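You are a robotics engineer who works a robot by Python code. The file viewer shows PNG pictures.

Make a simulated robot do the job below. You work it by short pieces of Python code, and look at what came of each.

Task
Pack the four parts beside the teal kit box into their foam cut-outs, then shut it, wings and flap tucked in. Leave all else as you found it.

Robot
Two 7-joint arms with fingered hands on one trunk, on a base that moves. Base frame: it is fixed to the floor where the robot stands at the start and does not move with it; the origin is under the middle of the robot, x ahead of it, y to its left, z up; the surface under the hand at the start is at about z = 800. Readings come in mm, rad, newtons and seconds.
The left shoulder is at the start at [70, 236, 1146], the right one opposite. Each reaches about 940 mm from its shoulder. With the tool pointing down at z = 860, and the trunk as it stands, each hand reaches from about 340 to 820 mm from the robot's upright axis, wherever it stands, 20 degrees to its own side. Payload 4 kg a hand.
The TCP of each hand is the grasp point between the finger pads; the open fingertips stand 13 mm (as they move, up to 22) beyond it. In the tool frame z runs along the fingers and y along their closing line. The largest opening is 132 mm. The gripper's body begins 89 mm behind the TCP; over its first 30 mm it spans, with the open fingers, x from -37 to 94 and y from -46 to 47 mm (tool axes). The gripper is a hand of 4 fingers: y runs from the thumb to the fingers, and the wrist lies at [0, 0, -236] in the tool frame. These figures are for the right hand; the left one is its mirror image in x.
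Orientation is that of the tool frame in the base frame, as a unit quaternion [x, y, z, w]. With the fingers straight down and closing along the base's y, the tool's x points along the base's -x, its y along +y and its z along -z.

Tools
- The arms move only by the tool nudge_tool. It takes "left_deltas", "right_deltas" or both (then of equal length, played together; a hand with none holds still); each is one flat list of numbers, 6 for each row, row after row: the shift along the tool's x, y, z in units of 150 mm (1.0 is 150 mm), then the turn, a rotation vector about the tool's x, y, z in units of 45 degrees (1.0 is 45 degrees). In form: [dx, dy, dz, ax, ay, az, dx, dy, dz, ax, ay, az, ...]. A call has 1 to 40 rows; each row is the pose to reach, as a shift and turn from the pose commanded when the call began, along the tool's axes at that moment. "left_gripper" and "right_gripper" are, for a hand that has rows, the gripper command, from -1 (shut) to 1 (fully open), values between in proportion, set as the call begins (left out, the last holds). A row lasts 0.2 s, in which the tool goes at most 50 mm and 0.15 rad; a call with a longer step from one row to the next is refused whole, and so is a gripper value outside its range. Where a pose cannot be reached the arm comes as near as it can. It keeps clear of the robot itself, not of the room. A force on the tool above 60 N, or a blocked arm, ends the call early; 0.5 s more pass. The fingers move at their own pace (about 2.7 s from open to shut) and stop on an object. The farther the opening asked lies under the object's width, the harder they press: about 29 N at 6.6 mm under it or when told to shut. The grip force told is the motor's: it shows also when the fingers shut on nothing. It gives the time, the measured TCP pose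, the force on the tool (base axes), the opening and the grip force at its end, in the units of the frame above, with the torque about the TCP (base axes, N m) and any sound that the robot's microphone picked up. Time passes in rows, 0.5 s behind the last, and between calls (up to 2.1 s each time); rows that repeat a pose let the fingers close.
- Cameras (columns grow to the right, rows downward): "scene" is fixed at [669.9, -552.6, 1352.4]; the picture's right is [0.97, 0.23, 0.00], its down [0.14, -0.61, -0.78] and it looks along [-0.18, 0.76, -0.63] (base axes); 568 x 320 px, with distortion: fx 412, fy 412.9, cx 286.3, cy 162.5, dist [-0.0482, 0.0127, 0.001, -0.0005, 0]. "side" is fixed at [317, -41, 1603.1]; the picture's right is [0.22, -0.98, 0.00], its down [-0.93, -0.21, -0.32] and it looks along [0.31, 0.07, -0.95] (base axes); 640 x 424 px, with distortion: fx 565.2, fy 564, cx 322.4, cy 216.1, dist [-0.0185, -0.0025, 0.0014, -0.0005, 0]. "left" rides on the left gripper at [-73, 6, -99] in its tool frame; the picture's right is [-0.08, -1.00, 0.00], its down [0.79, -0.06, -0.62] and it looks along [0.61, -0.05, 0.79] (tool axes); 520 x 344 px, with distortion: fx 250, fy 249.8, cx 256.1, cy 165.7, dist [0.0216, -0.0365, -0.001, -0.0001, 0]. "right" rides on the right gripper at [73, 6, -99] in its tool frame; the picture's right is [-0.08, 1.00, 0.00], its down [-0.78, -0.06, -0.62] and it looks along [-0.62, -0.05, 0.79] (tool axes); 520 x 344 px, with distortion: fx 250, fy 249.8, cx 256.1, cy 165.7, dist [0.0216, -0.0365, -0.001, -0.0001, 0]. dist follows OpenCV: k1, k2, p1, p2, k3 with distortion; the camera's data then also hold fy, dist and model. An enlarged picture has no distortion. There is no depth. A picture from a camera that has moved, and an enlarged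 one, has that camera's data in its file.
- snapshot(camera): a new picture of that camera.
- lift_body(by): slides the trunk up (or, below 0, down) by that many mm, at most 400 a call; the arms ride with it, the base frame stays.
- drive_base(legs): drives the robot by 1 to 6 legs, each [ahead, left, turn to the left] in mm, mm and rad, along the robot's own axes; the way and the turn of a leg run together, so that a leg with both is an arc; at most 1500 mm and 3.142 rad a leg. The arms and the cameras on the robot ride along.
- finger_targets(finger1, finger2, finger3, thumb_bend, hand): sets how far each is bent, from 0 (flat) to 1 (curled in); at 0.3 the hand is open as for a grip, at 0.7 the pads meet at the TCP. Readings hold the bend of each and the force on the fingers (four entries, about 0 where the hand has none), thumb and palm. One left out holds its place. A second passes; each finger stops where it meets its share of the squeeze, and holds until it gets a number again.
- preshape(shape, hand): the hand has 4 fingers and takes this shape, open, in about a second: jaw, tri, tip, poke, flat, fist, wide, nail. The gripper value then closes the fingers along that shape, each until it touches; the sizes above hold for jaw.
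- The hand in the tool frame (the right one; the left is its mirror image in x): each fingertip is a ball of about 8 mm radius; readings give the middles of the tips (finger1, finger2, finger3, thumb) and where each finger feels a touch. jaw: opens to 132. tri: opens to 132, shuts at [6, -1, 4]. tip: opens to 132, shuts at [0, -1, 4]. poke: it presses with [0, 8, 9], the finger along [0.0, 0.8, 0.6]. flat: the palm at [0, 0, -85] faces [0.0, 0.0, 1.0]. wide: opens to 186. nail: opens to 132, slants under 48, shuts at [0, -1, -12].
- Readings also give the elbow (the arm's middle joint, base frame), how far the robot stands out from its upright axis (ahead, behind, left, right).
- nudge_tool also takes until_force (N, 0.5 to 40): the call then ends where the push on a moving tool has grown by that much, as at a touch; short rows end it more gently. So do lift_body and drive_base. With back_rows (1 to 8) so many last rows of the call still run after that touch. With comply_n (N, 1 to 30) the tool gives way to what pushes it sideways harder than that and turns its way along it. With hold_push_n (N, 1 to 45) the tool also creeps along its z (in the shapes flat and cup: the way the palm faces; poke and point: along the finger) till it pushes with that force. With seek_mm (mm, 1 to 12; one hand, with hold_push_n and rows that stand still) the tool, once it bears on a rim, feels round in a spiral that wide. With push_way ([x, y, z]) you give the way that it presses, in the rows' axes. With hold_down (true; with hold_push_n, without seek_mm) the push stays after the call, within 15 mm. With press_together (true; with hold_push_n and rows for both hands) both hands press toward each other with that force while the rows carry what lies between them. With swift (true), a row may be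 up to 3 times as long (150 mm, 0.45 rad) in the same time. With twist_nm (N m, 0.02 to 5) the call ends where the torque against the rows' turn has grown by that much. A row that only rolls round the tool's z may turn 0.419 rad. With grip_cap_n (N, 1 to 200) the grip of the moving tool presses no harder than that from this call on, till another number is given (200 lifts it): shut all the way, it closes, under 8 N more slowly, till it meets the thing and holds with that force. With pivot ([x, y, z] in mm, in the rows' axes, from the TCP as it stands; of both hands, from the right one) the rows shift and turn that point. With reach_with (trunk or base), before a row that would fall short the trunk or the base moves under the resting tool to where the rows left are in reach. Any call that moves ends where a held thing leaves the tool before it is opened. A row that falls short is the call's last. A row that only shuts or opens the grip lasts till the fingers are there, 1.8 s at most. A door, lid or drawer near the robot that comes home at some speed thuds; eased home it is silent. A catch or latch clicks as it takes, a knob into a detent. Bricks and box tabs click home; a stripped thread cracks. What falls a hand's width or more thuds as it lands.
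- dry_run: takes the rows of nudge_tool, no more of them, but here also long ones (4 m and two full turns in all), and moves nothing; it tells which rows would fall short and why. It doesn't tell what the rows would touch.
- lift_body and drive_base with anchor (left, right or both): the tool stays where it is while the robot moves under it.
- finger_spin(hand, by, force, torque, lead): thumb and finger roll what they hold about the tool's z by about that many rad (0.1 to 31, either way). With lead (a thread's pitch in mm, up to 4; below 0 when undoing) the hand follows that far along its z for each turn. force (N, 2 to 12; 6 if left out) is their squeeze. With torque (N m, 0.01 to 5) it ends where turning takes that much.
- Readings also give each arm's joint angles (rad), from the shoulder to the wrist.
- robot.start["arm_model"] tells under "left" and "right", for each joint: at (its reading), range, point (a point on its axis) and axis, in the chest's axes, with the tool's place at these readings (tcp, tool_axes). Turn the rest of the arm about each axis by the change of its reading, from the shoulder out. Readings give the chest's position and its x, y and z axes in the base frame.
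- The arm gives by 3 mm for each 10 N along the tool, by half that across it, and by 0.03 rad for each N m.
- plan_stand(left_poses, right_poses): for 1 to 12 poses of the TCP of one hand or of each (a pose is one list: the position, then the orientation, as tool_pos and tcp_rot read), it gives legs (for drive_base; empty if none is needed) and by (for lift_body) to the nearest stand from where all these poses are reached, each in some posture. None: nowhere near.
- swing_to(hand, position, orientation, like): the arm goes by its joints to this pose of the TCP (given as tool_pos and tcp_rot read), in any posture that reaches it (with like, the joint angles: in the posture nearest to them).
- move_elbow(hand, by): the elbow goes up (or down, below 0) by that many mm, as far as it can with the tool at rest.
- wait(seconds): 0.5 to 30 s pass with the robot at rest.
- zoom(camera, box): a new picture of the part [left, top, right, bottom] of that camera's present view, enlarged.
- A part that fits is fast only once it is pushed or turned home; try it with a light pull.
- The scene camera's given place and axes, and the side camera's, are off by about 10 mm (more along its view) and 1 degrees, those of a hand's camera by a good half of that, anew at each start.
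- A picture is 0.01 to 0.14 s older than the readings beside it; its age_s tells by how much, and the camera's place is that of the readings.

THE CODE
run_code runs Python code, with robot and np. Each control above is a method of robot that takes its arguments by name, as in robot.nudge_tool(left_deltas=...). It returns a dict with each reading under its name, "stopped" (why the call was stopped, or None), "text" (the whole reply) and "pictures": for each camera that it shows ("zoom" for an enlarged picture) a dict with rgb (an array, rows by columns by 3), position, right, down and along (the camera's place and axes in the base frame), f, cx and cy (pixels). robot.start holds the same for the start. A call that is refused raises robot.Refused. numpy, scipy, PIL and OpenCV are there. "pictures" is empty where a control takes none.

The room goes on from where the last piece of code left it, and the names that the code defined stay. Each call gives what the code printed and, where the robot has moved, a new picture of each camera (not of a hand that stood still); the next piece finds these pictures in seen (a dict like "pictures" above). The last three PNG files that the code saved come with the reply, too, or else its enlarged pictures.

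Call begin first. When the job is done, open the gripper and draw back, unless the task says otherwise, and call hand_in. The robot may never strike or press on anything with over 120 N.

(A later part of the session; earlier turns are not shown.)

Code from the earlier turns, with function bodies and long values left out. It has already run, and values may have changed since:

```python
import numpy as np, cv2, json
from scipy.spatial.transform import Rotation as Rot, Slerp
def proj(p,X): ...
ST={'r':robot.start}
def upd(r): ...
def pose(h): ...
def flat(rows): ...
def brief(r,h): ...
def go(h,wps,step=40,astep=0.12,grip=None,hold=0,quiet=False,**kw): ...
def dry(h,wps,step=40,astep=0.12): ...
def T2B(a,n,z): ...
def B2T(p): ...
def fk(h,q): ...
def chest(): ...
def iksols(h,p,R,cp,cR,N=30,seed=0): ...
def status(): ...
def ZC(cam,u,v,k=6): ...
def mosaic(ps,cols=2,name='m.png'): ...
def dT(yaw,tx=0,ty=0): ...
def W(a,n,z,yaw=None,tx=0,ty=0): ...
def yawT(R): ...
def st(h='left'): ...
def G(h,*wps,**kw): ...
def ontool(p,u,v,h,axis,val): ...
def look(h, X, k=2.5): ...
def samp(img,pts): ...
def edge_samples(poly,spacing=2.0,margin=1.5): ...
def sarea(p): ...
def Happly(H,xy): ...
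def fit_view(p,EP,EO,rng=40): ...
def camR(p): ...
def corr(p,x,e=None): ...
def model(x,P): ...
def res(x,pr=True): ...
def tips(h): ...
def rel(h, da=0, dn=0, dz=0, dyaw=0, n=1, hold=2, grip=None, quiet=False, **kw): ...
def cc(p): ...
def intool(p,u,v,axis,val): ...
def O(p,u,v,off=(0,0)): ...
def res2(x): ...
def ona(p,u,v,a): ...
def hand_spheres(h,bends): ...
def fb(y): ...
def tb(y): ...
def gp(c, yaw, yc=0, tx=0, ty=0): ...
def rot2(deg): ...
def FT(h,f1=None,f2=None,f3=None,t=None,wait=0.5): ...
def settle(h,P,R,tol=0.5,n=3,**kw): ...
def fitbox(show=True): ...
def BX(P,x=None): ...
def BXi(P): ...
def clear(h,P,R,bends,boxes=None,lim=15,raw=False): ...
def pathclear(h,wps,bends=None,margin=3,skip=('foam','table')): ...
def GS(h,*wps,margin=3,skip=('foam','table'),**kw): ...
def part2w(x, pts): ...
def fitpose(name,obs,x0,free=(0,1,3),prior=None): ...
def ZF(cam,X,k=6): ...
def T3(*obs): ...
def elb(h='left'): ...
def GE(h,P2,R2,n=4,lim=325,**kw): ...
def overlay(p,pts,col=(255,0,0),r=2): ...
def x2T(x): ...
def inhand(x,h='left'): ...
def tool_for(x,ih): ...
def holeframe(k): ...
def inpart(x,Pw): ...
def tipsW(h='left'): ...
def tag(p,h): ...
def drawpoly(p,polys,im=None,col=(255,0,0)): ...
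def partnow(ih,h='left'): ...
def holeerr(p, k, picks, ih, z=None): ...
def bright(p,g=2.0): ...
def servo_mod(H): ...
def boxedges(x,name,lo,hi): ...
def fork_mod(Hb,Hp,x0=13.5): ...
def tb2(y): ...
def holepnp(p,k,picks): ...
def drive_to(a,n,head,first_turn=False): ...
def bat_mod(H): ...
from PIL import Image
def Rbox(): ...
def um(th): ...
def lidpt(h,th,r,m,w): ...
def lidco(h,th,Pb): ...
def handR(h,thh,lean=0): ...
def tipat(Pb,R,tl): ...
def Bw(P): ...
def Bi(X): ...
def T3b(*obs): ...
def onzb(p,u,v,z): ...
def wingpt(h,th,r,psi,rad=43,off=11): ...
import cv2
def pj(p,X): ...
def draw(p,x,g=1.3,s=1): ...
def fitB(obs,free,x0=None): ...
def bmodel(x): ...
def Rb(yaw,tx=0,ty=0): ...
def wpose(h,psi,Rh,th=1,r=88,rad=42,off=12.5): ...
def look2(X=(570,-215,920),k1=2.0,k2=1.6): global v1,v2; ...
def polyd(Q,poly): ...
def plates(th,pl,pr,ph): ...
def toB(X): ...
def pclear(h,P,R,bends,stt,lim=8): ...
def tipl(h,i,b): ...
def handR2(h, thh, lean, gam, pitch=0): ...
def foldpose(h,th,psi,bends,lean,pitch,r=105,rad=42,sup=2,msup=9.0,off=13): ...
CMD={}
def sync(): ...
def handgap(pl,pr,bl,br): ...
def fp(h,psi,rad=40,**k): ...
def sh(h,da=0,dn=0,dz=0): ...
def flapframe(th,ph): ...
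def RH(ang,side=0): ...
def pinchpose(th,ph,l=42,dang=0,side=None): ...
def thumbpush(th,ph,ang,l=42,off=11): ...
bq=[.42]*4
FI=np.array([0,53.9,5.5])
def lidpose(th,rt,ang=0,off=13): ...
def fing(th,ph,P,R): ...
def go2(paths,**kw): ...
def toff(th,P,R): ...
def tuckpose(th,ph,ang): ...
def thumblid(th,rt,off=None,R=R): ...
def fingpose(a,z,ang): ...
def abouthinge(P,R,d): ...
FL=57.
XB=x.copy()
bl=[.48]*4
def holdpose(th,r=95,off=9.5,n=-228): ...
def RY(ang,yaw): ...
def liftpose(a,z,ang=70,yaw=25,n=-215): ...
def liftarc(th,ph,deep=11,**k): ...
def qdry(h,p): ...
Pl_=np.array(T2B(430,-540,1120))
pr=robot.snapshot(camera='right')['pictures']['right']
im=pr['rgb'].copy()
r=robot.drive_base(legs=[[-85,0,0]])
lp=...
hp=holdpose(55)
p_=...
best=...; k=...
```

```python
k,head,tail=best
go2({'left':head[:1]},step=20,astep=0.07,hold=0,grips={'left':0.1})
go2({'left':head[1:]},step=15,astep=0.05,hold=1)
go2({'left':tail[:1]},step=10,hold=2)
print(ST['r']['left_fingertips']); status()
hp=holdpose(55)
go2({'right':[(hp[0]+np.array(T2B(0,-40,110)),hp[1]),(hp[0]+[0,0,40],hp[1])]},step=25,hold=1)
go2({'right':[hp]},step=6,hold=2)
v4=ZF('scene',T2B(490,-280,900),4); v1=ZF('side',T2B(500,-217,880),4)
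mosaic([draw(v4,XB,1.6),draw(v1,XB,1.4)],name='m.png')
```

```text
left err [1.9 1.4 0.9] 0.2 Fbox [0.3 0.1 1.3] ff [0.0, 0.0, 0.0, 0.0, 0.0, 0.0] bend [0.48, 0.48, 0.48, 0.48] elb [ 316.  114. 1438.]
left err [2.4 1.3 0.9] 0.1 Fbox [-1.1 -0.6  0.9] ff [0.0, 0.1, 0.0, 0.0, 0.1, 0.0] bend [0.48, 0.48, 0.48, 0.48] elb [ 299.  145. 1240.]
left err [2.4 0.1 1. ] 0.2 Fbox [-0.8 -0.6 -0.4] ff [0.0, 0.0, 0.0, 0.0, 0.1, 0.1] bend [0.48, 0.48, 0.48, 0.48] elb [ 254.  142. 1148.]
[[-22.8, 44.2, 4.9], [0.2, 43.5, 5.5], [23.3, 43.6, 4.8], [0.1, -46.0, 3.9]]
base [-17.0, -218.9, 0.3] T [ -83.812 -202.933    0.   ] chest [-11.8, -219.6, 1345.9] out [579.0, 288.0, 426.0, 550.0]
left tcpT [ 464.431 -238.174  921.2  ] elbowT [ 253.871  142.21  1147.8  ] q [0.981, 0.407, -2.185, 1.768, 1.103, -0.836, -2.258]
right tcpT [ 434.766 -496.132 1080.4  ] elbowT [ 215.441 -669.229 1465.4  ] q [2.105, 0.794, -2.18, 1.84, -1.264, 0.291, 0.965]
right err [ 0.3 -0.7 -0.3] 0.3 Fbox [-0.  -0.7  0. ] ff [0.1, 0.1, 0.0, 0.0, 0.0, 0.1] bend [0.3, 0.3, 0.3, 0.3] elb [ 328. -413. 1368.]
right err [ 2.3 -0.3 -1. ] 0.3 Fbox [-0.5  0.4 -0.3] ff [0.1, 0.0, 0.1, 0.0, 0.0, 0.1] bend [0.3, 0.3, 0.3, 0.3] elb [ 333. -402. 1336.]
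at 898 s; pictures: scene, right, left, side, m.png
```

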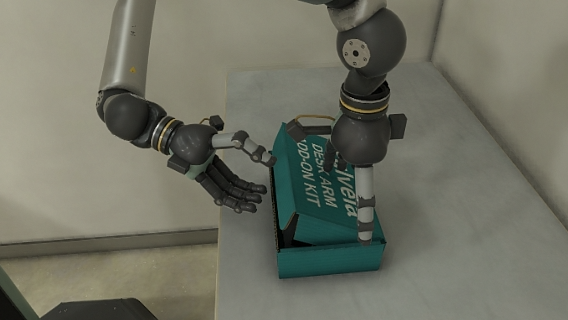

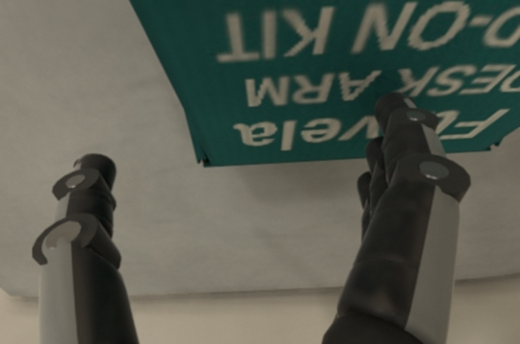

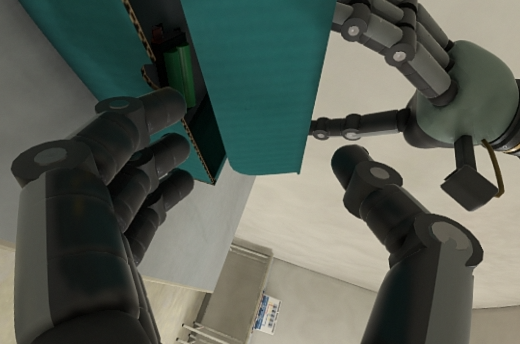

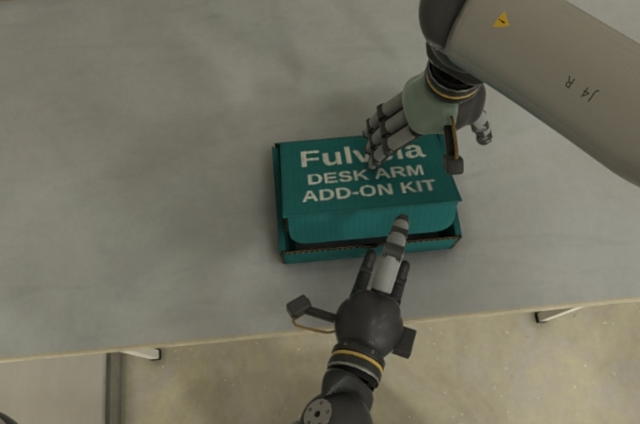

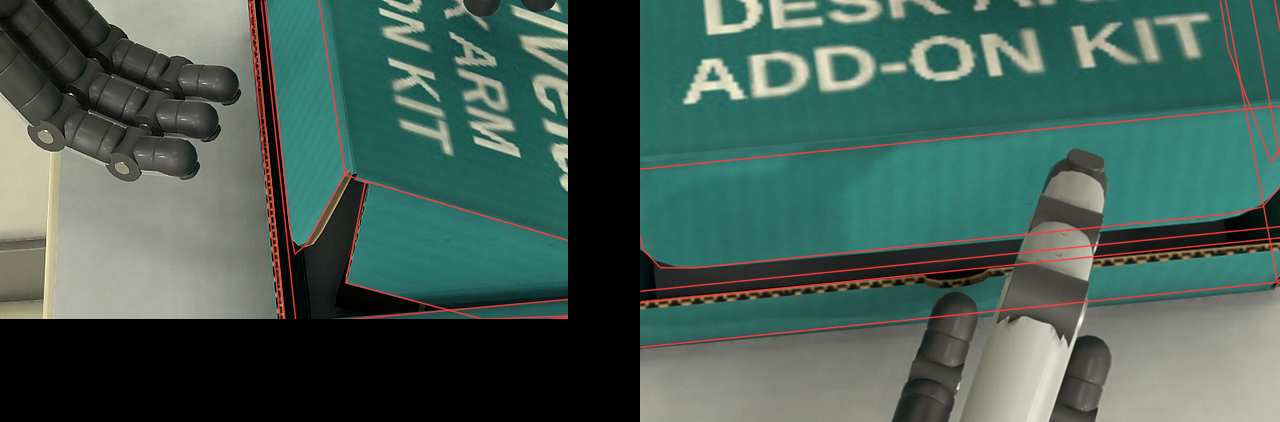

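```python
go2({'left':[liftpose(466,875,**k),liftpose(476,875.5,**k),liftpose(484,877,**k)]},step=2.5,hold=2)
v4a=ZF('scene',T2B(490,-280,900),4)
def liftarc(th,ph,deep=10):
    C,e,nr=flapframe(th,ph); T_=C+FL*e; return liftpose(T_[0]+deep,T_[2]-12,**k)
go2({'left':[liftarc(58,96),liftarc(55,95),liftarc(55,85),liftarc(55,75)]},step=2.5,hold=2)
print(ST['r']['right_finger forces'],ST['r']['right_force'])
v4=ZF('scene',T2B(490,-280,920),4); v1=ZF('side',T2B(540,-217,880),2.5)
x=XB.copy(); x[3]=55; x[6]=76
mosaic([draw(v4a,XB,1.6),draw(v4,x,1.6),draw(v1,x,1.4)],name='m.png')
```

```text
left err [2.8 1.4 1.5] 0.2 Fbox [-0.2  0.4 -0.3] ff [0.0, 0.2, 0.0, 0.0, 0.0, 0.0] bend [0.48, 0.48, 0.48, 0.48] elb [ 259.  145. 1159.]
left err [2.4 0.  0.3] 0.2 Fbox [-1.4  0.6 -1.2] ff [0.1, 1.1, 0.0, 0.0, 0.1, 0.0] bend [0.48, 0.48, 0.48, 0.48] elb [ 262.  153. 1169.]
[1.1, 0.0, 0.0, 0.0, 0.1, 0.0] [0.7, -0.1, 1.5]
at 906 s; pictures: scene, left, side, m.png
```

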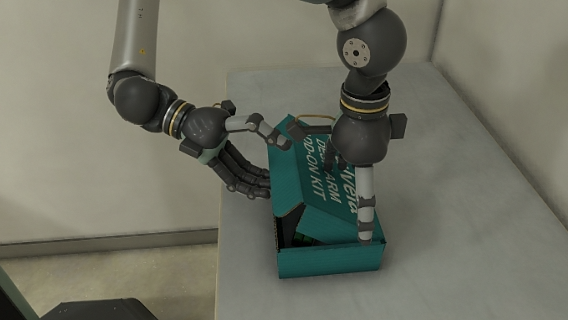

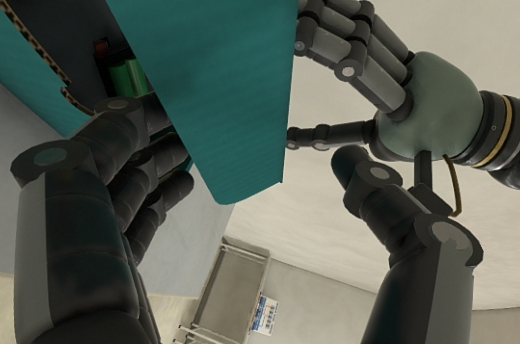

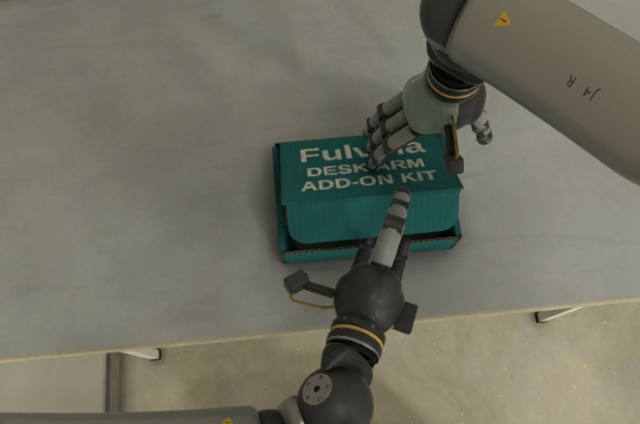

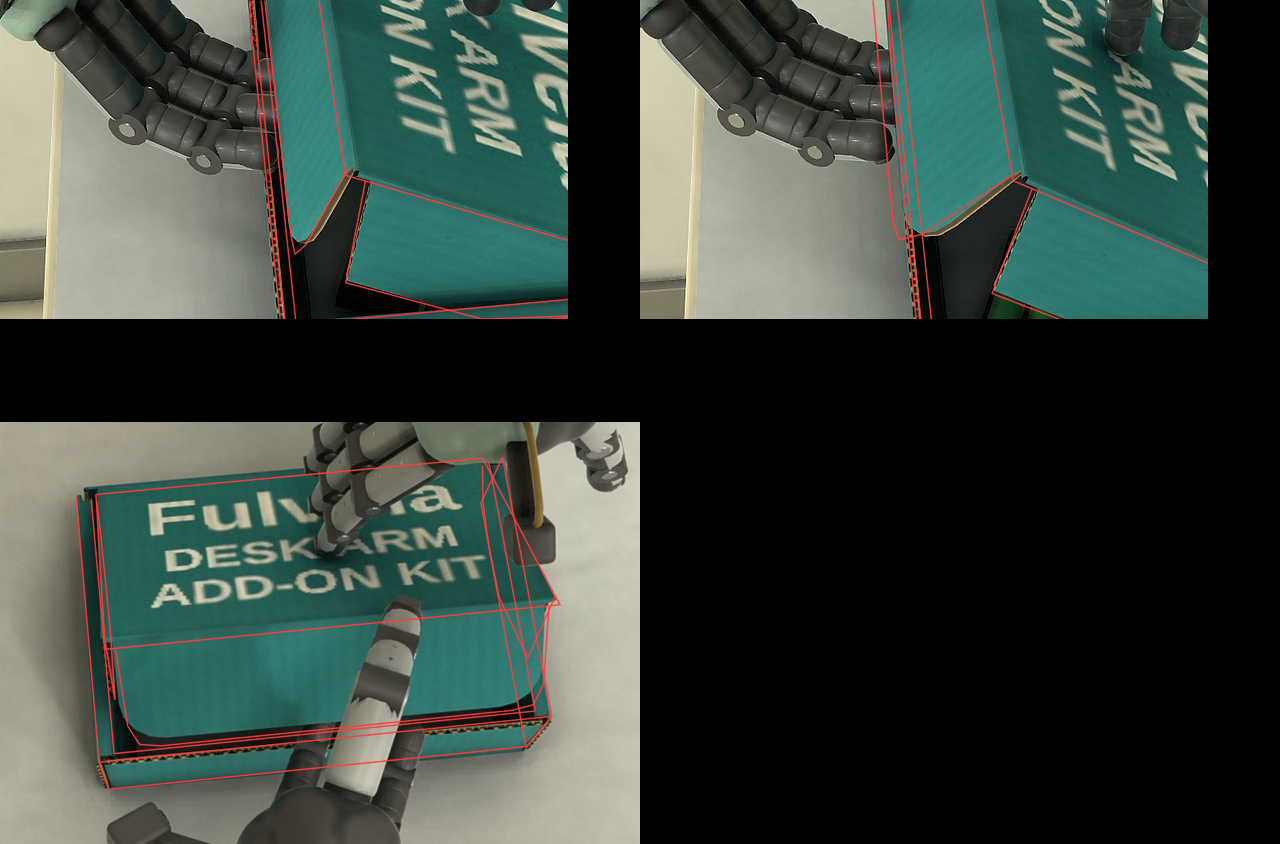

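```python
go2({'left':[liftarc(55,65),liftarc(55,55)]},step=2.5,hold=2)
print(ST['r']['right_finger forces'],ST['r']['right_force'])
v4a=ZF('scene',T2B(490,-280,930),4)
go2({'left':[liftarc(55,45),liftarc(55,36)]},step=2.5,hold=2)
print(ST['r']['right_finger forces'],ST['r']['right_force'])
v4=ZF('scene',T2B(490,-280,930),4); v1=ZF('side',T2B(540,-217,880),2.5)
x=XB.copy(); x[3]=54; x[6]=62; x2=x.copy(); x2[6]=44
mosaic([draw(v4a,x,1.6),draw(v4,x2,1.6),draw(v1,x2,1.4)],name='m.png')
```

```text
left err [ 3.3 -0.2  0.8] 0.3 Fbox [-1.3  0.6 -1.5] ff [0.4, 1.7, 0.0, 0.1, 0.1, 0.1] bend [0.48, 0.48, 0.48, 0.48] elb [ 264.  154. 1176.]
[3.3, 0.0, 0.0, 0.1, 0.0, 0.0] [2.7, 1.8, 2.4]
left err [ 2.5  1.2 -0.5] 0.3 Fbox [-0.7 -0.2 -1.1] ff [0.3, 2.1, 0.1, 0.0, 0.0, 0.1] bend [0.48, 0.48, 0.48, 0.48] elb [ 270.  159. 1183.]
[4.5, 0.1, 0.1, 0.0, 0.0, 0.1] [3.2, 0.9, 4.1]
at 911 s; pictures: scene, left, side, m.png
```

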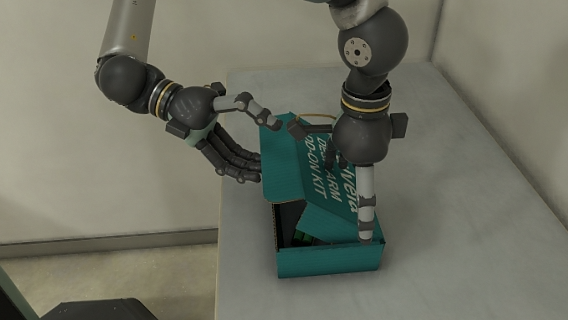

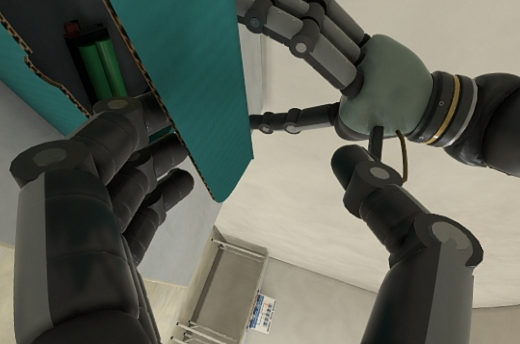

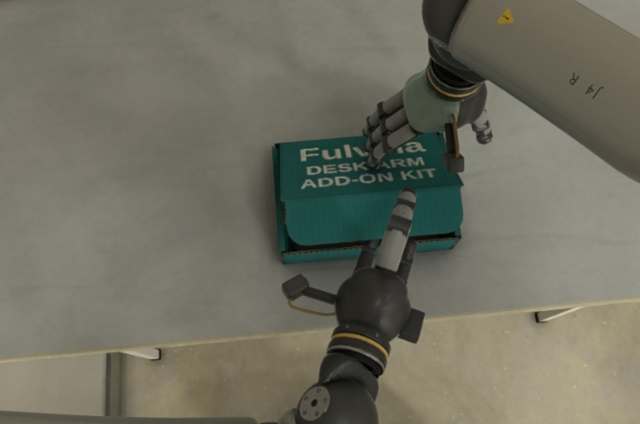

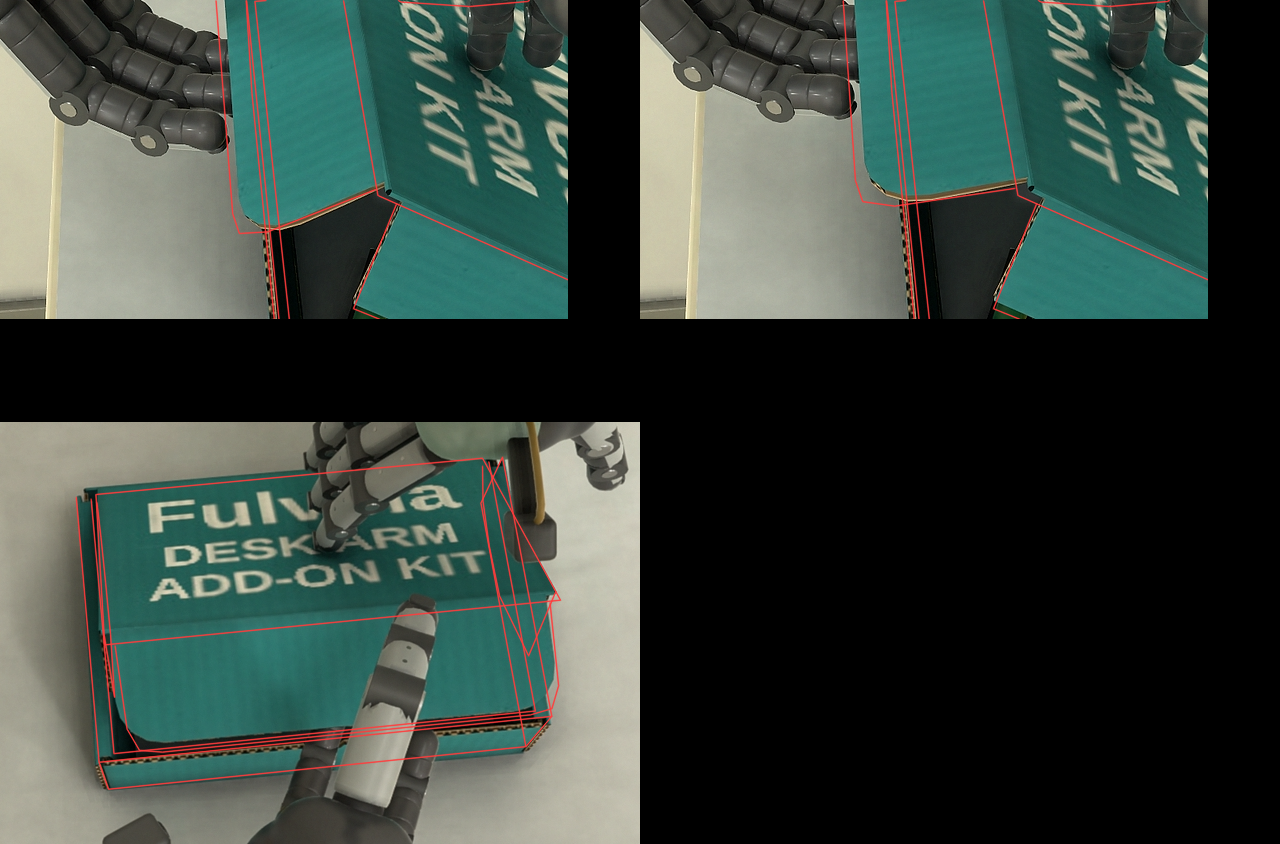

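```python
go2({'left':[liftarc(55,26)]},step=2.5,hold=2)
print(ST['r']['right_finger forces'],ST['r']['right_force'])
v4a=ZF('scene',T2B(490,-280,930),4)
go2({'left':[liftarc(55,40),liftarc(55,55),liftarc(56,68),liftarc(59,74,8),liftpose(466,879,**k)]},step=3.5,hold=2)
go2({'left':[liftpose(440,879,**k)]},step=5,hold=2)
v4=ZF('scene',T2B(490,-280,910),4); v1=ZF('side',T2B(540,-217,880),2.5)
x=XB.copy(); x[3]=53; x[6]=37; x2=XB.copy(); x2[6]=70
mosaic([draw(v4a,x,1.6),draw(v4,x2,1.6),draw(v1,x2,1.4)],name='m.png')
```

```text
left err [2.9 1.5 0.6] 0.3 Fbox [-0.4 -0.6 -1.9] ff [0.4, 1.4, 0.0, 0.1, 0.0, 0.0] bend [0.48, 0.49, 0.48, 0.48] elb [ 269.  162. 1189.]
[3.5, 0.0, 0.0, 0.0, 0.0, 0.0] [2.0, 1.1, 3.0]
left err [1.4 0.9 0.7] 0.3 Fbox [-1.3 -0.7  0.3] ff [0.1, 0.0, 0.0, 0.1, 0.0, 0.0] bend [0.48, 0.48, 0.48, 0.48] elb [ 255.  140. 1152.]
left err [1.  0.7 0.9] 0.2 Fbox [-0.4  0.4  0.3] ff [0.0, 0.0, 0.1, 0.0, 0.0, 0.0] bend [0.48, 0.48, 0.48, 0.48] elb [ 244.  143. 1142.]
at 919 s; pictures: scene, left, side, m.png
```

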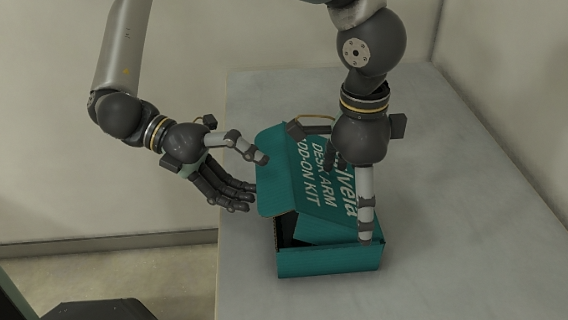

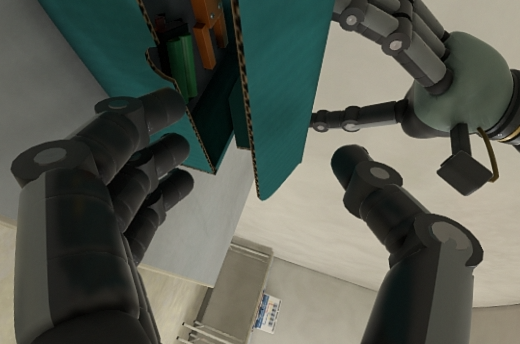

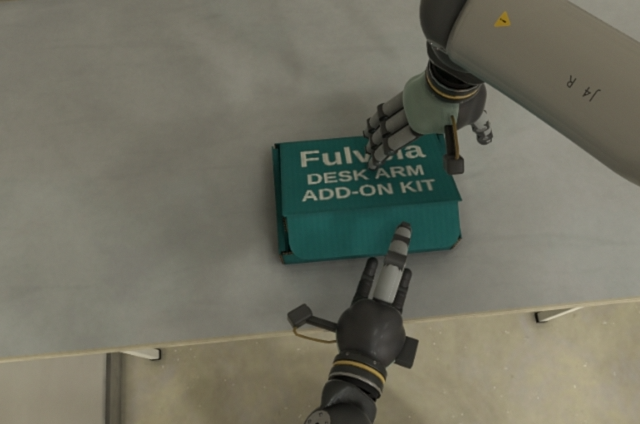

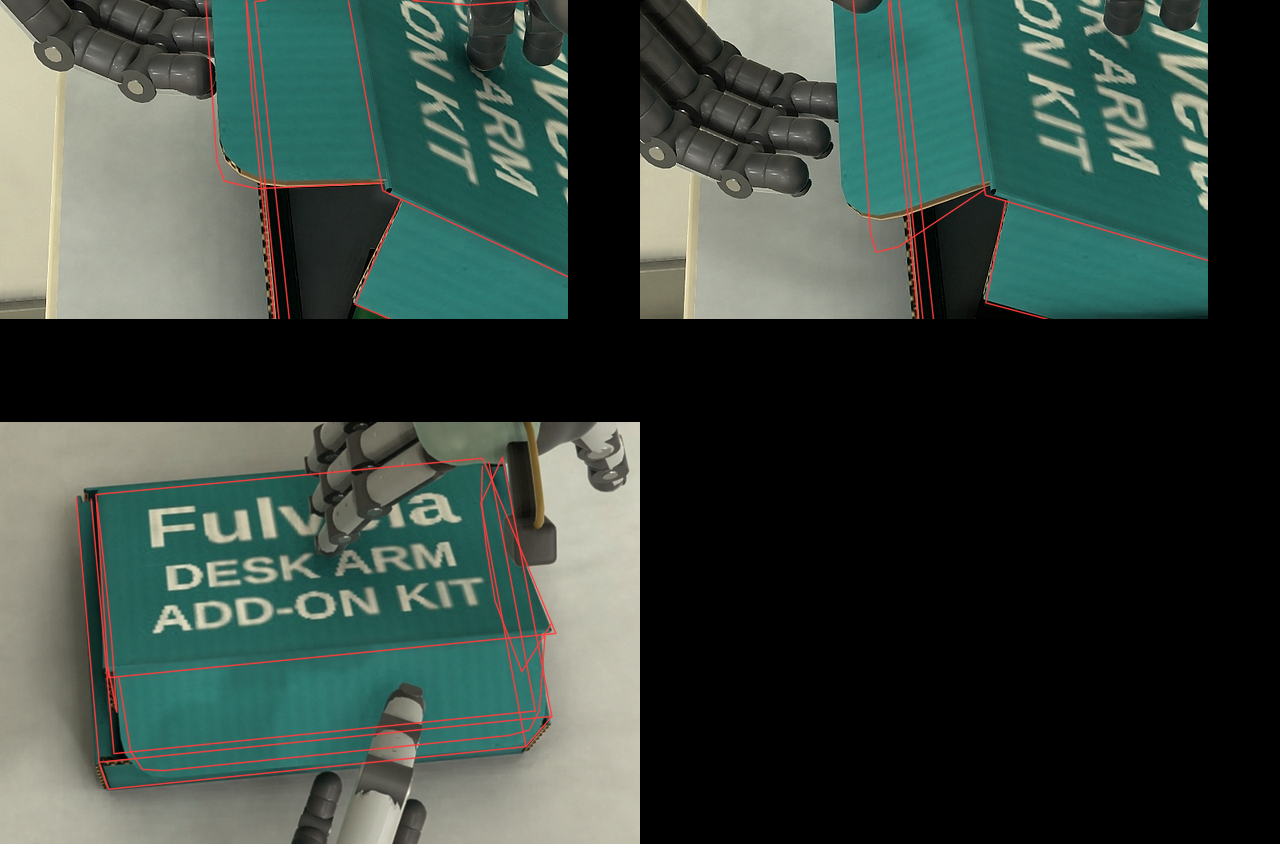

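```python
x=fitB([(v4,'Rlid',(350,186)),(v4,'Rtip',(347,301)),(v4,'Rf3',(205,203)),(v4,'Rf1',(245,217)),(v1,'FLt',(100,762-422)),(v1,'FRt',(551,717-422))],[3,6],np.r_[XB[:6],50]); XB=x.copy()
go2({'right':[sh('right',0,-30,60),sh('right',-90,-150,130)]},step=25,hold=0)
go2({'left':[liftpose(400,885,**k),liftpose(400,990,**k)]},step=15,hold=0)
go2({'left':[(np.array(T2B(490,-217,1060)),RY(35,25))]},step=15,astep=0.05,hold=0)
go2({'left':[(np.array(T2B(450,-217,1060)),RH(0,0))]},step=15,astep=0.07,hold=1,grips={'left':0.4})
r=robot.drive_base(legs=[[95,0,0]]); upd(r); print(r['stopped']); status(); sync()
```

```text
x [11.3  2.2  0.5 60.4 91.  93.9 54.3] res [ 0.2  1.4 -0.8 -4.7  2.  -1.9 -3.7  3.3 -1.4 -0.2  0.3 -1.1]
right err [-0.4 -0.5 -1.7] 0.2 Fbox [-0.9 -0.1 -0.6] ff [0.0, 0.0, 0.0, 0.0, 0.0, 0.0] bend [0.3, 0.3, 0.3, 0.29] elb [ 273. -609. 1445.]
left err [ 1.7 -0.1 -0.4] 0.2 Fbox [ 0.7 -0.   0.3] ff [0.0, 0.1, 0.0, 0.0, 0.0, 0.0] bend [0.48, 0.48, 0.48, 0.48] elb [ 207.  166. 1115.]
Traceback (most recent call last):
  File "code188", line 4, in <module>
    go2({'left':[(np.array(T2B(490,-217,1060)),RY(35,25))]},step=15,astep=0.05,hold=0)
    ~~~^^^^^^^^^^^^^^^^^^^^^^^^^^^^^^^^^^^^^^^^^^^^^^^^^^^^^^^^^^^^^^^^^^^^^^^^^^^^^^^
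  File "code159", line 5, in go2
    if 'every row is in reach' not in t: raise RuntimeError(t)
                                         ^^^^^^^^^^^^^^^^^^^^^
RuntimeError: left hand would fall short: row 5, 6 (row 5: the arm would meet the robot's body; short by 6.0 mm and 0.035 rad; another posture of the arm reaches the last pose; with reach_with the robot looks for a place from which the rows are in reach)
left fingertips at the last pose, as now bent (base frame): [[503.0, -28.0, 1032.0], [500.0, -51.0, 1032.0], [498.0, -74.0, 1032.0], [573.0, -59.0, 1084.0]]
at 925 s; pictures: scene, right, left, side
```

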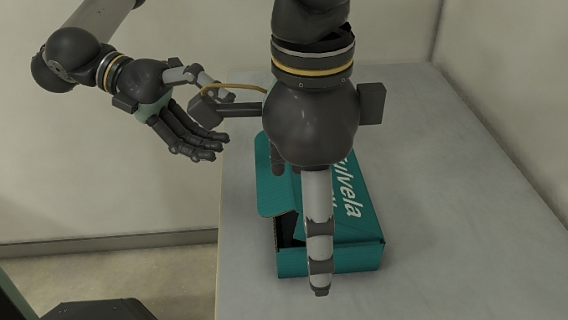

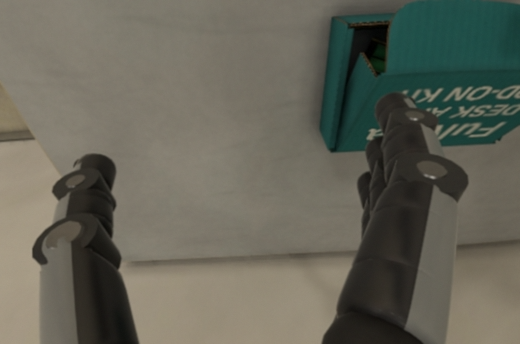

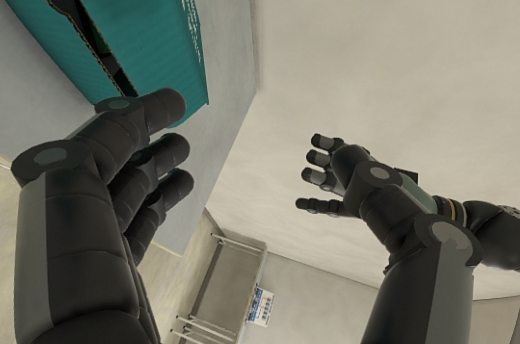

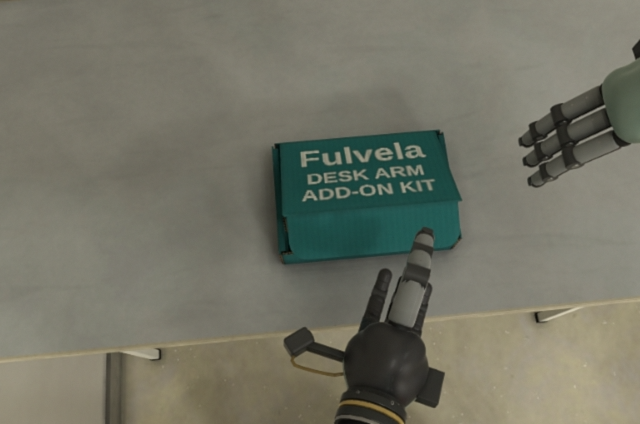

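```python
Pn,Rn=CMD['left']; ok=None
for a_,z_,n_ in ((560,1110,-200),(600,1120,-200),(540,1110,-160),(600,1100,-160)):
  for mid in (RY(35,25),RY(35,12),RY(45,35)):
    p_=[(np.array(T2B(a_,n_,z_)),Rn),(np.array(T2B(a_,n_,z_-10)),mid),(np.array(T2B(a_-30,n_,z_-30)),RH(0,0)),(np.array(T2B(440,-217,1060)),RH(0,0))]
    t=qdry('left',p_); print(a_,z_,n_,t[:90])
    if ok is None and 'every' in t: ok=p_
  if ok: break
if ok:
    go2({'left':ok[:1]},step=20,hold=0)
    go2({'left':ok[1:3]},step=15,astep=0.05,hold=0)
    go2({'left':ok[3:]},step=20,hold=1,grips={'left':0.4})
    r=robot.drive_base(legs=[[95,0,0]]); upd(r); print(r['stopped']); status(); sync()
```

```text
560 1110 -200 every row is in reach
560 1110 -200 every row is in reach
560 1110 -200 every row is in reach
left err [3.7 0.5 0.6] 0.3 Fbox [-1.1 -0.6  0. ] ff [0.0, 0.1, 0.0, 0.1, 0.0, 0.0] bend [0.48, 0.48, 0.48, 0.48] elb [ 236.  233. 1211.]
left err [ 3.3 -0.1  0.7] 0.1 Fbox [0.3 1.8 0.3] ff [0.0, 0.0, 0.0, 0.0, 0.0, 0.0] bend [0.48, 0.48, 0.48, 0.48] elb [ 333.   10. 1410.]
left err [ 2.1 -0.6  1.3] 0.1 Fbox [ 0.1 -0.6  0. ] ff [0.1, 0.0, 0.0, 0.0, 0.0, 0.0] bend [0.42, 0.42, 0.42, 0.43] elb [ 319.   39. 1456.]
None
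base [75.5, -191.0, 0.305] T [  12.783 -204.983    0.   ] chest [80.3, -190.0, 1349.1] out [650.0, 288.0, 314.0, 487.0]
left tcpT [ 536.941 -216.942 1062.5  ] elbowT [ 416.562   35.513 1459.8  ] q [1.922, 0.113, -1.97, 1.585, -1.203, 0.337, -0.087]
right tcpT [ 604.172 -450.13  1064.   ] elbowT [ 368.945 -607.125 1445.9  ] q [1.939, 0.576, -2.091, 1.518, -1.271, 0.319, 0.888]
at 937 s; pictures: scene, right, left, side
```

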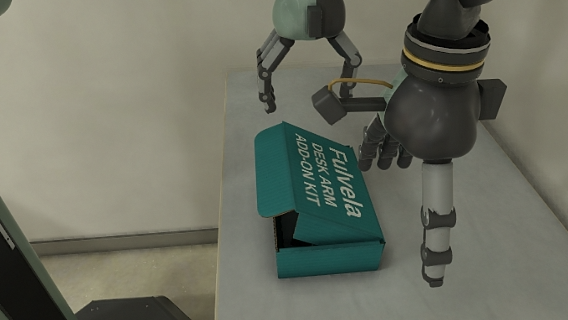

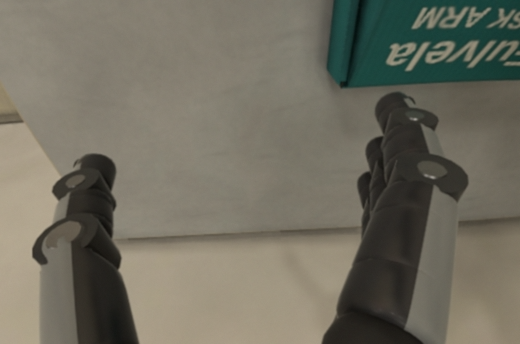

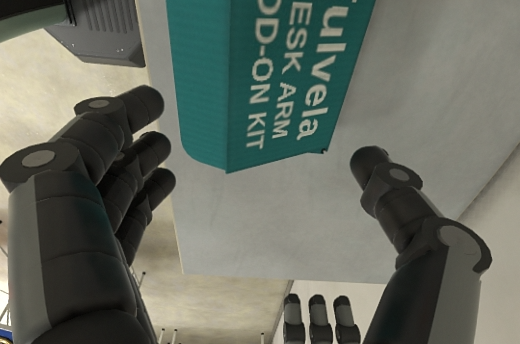

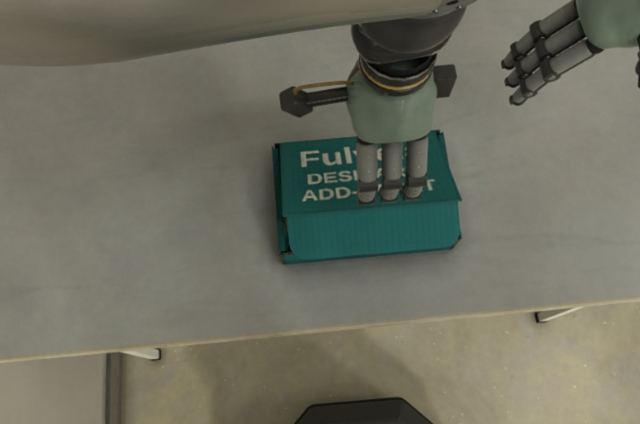

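```python
r=robot.lift_body(by=-55); upd(r); sync()
Rbk=handR('right',0,0)
def backpose(a,z,n=-220): return (Bw([a,n,z])-Rbk.apply([23,74,5]),Rbk)
def fpose(th,ph,l,ang,off=9):
    C,e,nr=flapframe(th,ph); R=RH(ang,0); return (Bw(C+l*e+off*nr)-R.apply(FI),R)
seq1=[(60.5,52,48,0,18),(60.5,52,48,0,9),(60.5,65,45,0,9),(60.5,80,42,0,8),(60.5,92,40,0,7),(61,100,38,0,6.5)]
bp=backpose(644,852)
for s in seq1:
    p_=fpose(*s); print(s,np.round(toff(s[0],*p_),1),pclear('left',*p_,bq,(s[0],91,93,s[1]),4),handgap(p_,bp,bq,[.3]*4))
print(pclear('right',*bp,[.3]*4,(60,91,93,54),20))
pr_=[backpose(660,990,-330),backpose(655,900,-222),backpose(650,852)]
print(qdry('right',pr_+[bp]))
go2({'left':[sh('left',-40,0,0)]},step=15,hold=0)
go2({'right':pr_},step=15,hold=1)
go2({'right':[bp]},step=2,hold=2)
go2({'left':[fpose(*seq1[0])]},step=8,hold=2)
v4=ZF('scene',T2B(490,-280,910),4); v1=ZF('side',T2B(560,-217,880),2.2); v2=ZF('scene',T2B(640,-250,870),4)
mosaic([draw(v4,XB,1.6),draw(v1,XB,1.4),draw(v2,XB,1.6)],name='m.png')
```

```text
(60.5, 52, 48, 0, 18) [102.1  28.1] {} 47.8
(60.5, 52, 48, 0, 9) [95.  22.5] {'flap/f1tip': -0.2, 'flap/f2tip': -0.2, 'flap/f3tip': -0.2} 46.4
(60.5, 65, 45, 0, 9) [85.5 17.8] {'flap/f1tip': -0.1, 'flap/f2tip': -0.1, 'flap/f3tip': -0.1} 44.7
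(60.5, 80, 42, 0, 8) [73.5 14.9] {'lid/thtip': 3.2, 'flap/f1tip': -1.0, 'flap/f2tip': -1.0, 'flap/f3tip': -1.0} 43.2
(60.5, 92, 40, 0, 7) [63.9 14.6] {'lid/thtip': 2.9, 'flap/f1tip': -2.0, 'flap/f2tip': -2.0, 'flap/f3tip': -2.0} 41.8
(61, 100, 38, 0, 6.5) [57.7 15.4] {'lid/thtip': 3.8, 'flap/f1tip': -2.5, 'flap/f2tip': -2.5, 'flap/f3tip': -2.5} 36.2
{'lid/f1': 3.3, 'lid/f1tip': 1.0}
every row is in reach
left err [0.9 0.3 0. ] 0.1 Fbox [-0.3  0.5 -0.4] ff [0.0, 0.0, 0.0, 0.1, 0.0, 0.1] bend [0.42, 0.42, 0.42, 0.42] elb [ 413.   50. 1403.]
right err [ 2.2  0.4 -1.5] 0.3 Fbox [ 0.4 -0.3  0.1] ff [0.0, 0.0, 0.0, 0.0, 0.1, 0.0] bend [0.3, 0.3, 0.3, 0.29] elb [ 425. -393. 1261.]
right err [-0.1 -0.2 -1.5] 0.3 Fbox [-0.1 -0.1  0.1] ff [0.0, 0.0, 0.0, 0.0, 0.0, 0.0] bend [0.3, 0.3, 0.3, 0.29] elb [ 422. -407. 1267.]
left err [-0.1  1.3  0.4] 0.1 Fbox [-0.8  0.1  0.3] ff [0.0, 0.1, 0.0, 0.0, 0.0, 0.0] bend [0.42, 0.42, 0.42, 0.42] elb [ 428.   40. 1364.]
at 949 s; pictures: scene, right, left, side, m.png
```

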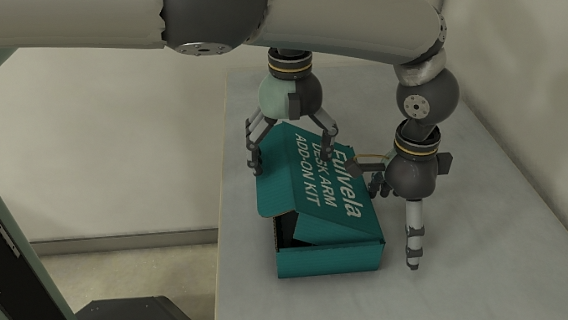

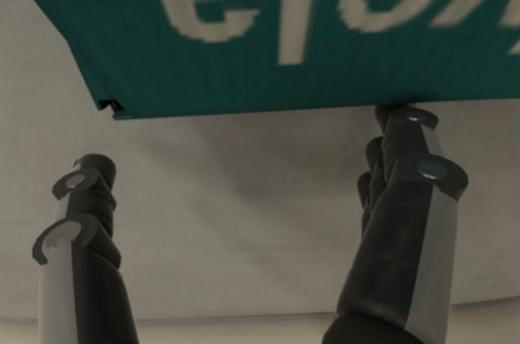

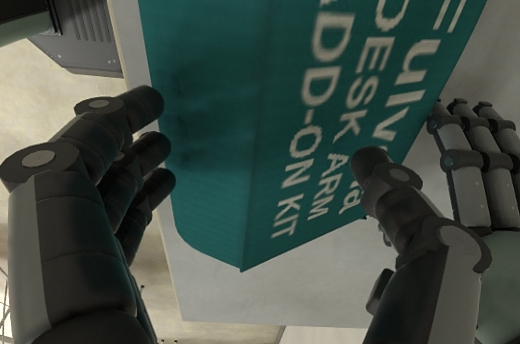

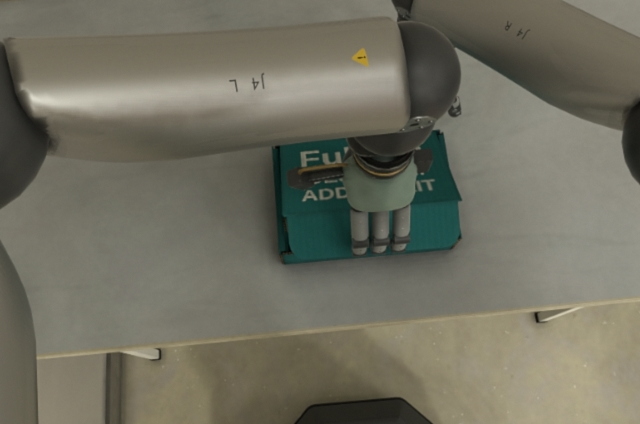

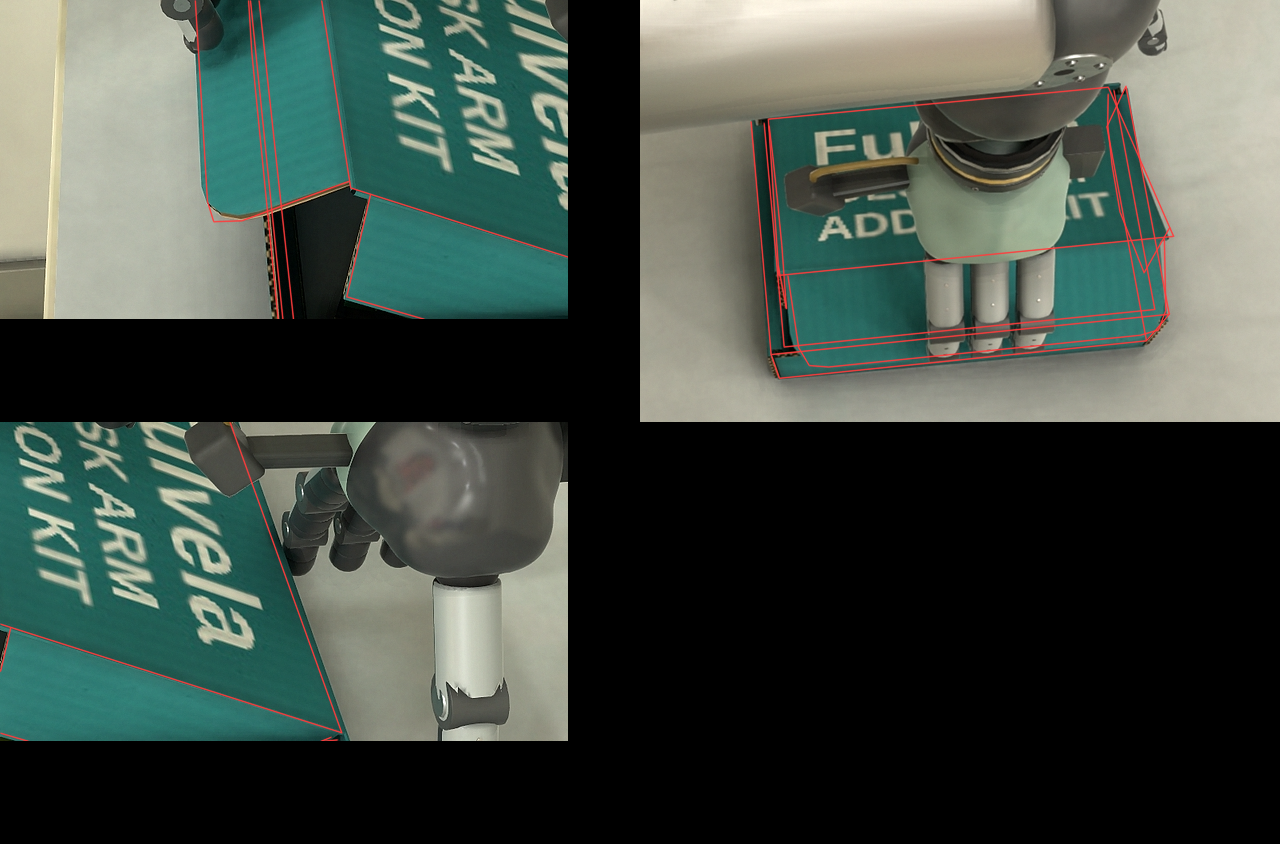

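```python
go2({'left':[fpose(*s) for s in seq1[1:4]]},step=2.5,hold=2)
print(ST['r']['right_finger forces'],ST['r']['right_force'])
v4a=ZF('scene',T2B(490,-300,900),4)
go2({'left':[fpose(*s) for s in seq1[4:]]},step=2,hold=3)
print(ST['r']['right_finger forces'],ST['r']['right_force'])
v4=ZF('scene',T2B(490,-300,900),4); v3=ZF('side',T2B(510,-115,885),6); v5=ZF('side',T2B(510,-320,885),6)
x=XB.copy(); x[3]=61; x[6]=78; x2=x.copy(); x2[6]=97
mosaic([draw(v4a,x,1.6),draw(v4,x2,1.6),draw(v3,x2,1.4),draw(v5,x2,1.4)],name='m.png')
```

```text
left err [ 0.1  1.  -1.8] 0.1 Fbox [ 0.1 -1.1  0.7] ff [0.2, 0.3, 0.2, 0.0, 0.0, 0.0] bend [0.42, 0.42, 0.42, 0.42] elb [ 429.   31. 1346.]
[0.0, 0.1, 0.0, 0.0, 0.0, 0.1] [-0.3, 0.0, 0.5]
left err [-1.   1.8  0.5] 0.2 Fbox [-4.  -0.9  1.4] ff [1.1, 1.2, 1.4, 0.0, 0.1, 0.1] bend [0.42, 0.42, 0.42, 0.42] elb [ 429.   23. 1341.]
[1.7, 0.0, 0.0, 0.1, 0.1, 0.1] [1.5, 1.0, -0.1]
at 955 s; pictures: scene, left, side, m.png
```

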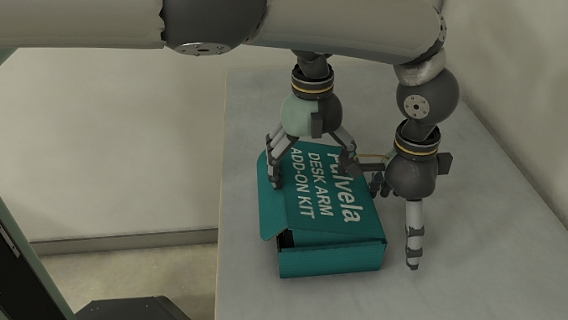

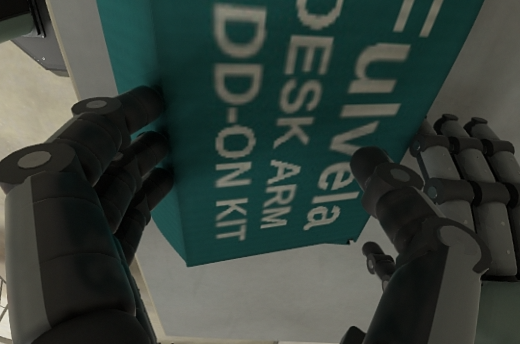

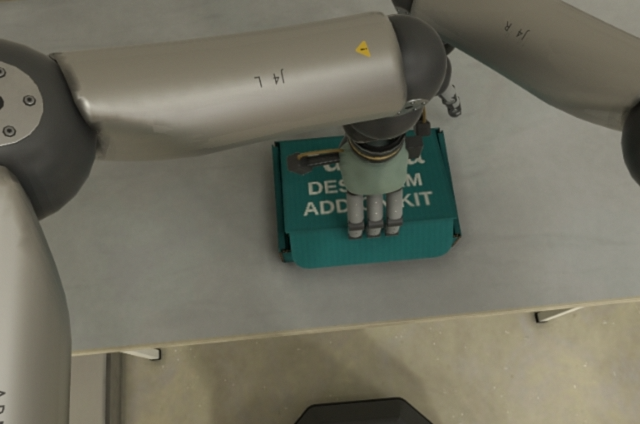

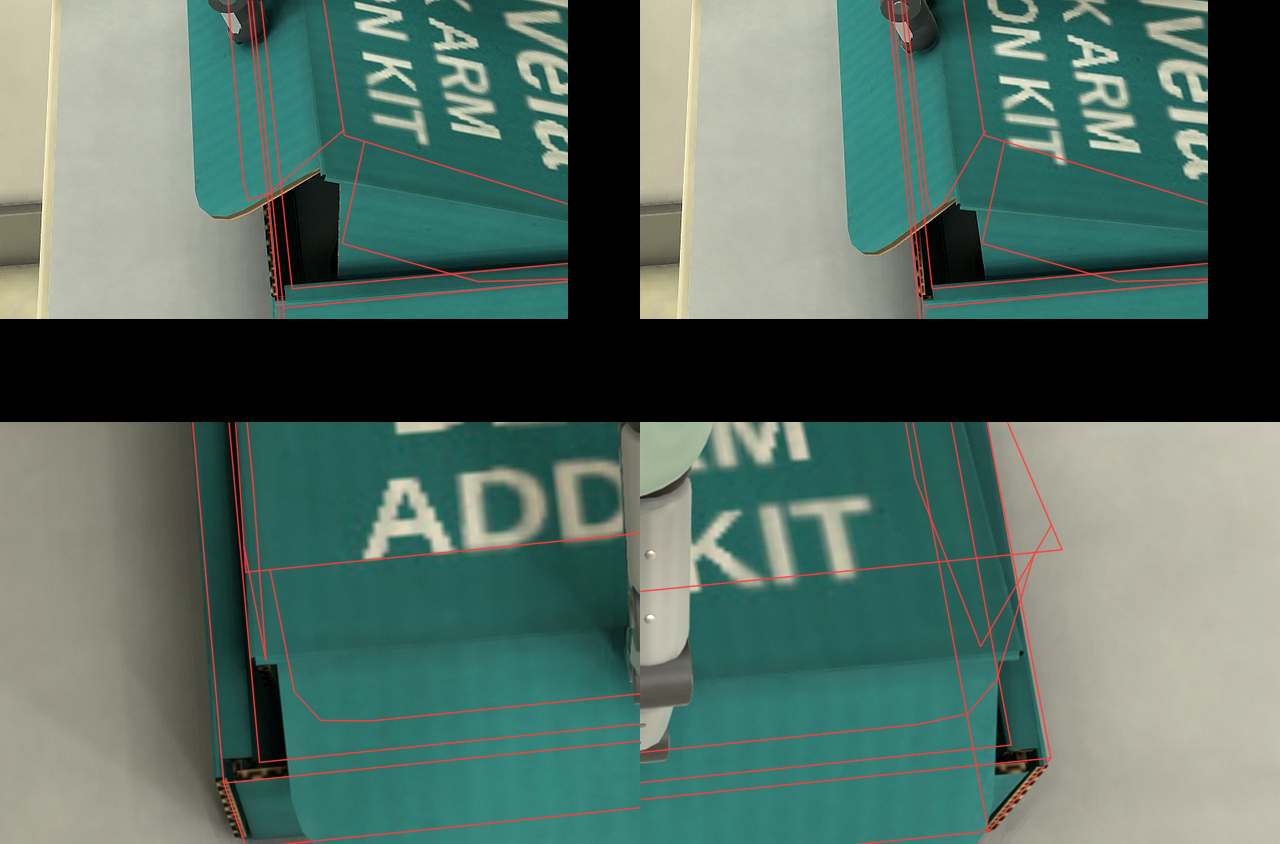

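```python
go2({'left':[sh('left',-8,0,10),sh('left',-25,0,55)]},step=4,hold=3)
v4=ZF('scene',T2B(490,-300,900),4); v3=ZF('side',T2B(490,-115,885),5); v5=ZF('side',T2B(490,-320,885),5); v2=ZF('scene',T2B(560,-330,850),4)
mosaic([draw(v4,XB,1.6),draw(v2,XB,1.6),draw(v3,XB,1.4),draw(v5,XB,1.4)],name='m.png')
```

```text
left err [ 0.5  1.2 -1.3] 0.2 Fbox [-0.4 -0.3  0.2] ff [0.0, 0.0, 0.0, 0.0, 0.0, 0.1] bend [0.43, 0.42, 0.42, 0.43] elb [ 421.   39. 1381.]
at 959 s; pictures: scene, left, side, m.png
```

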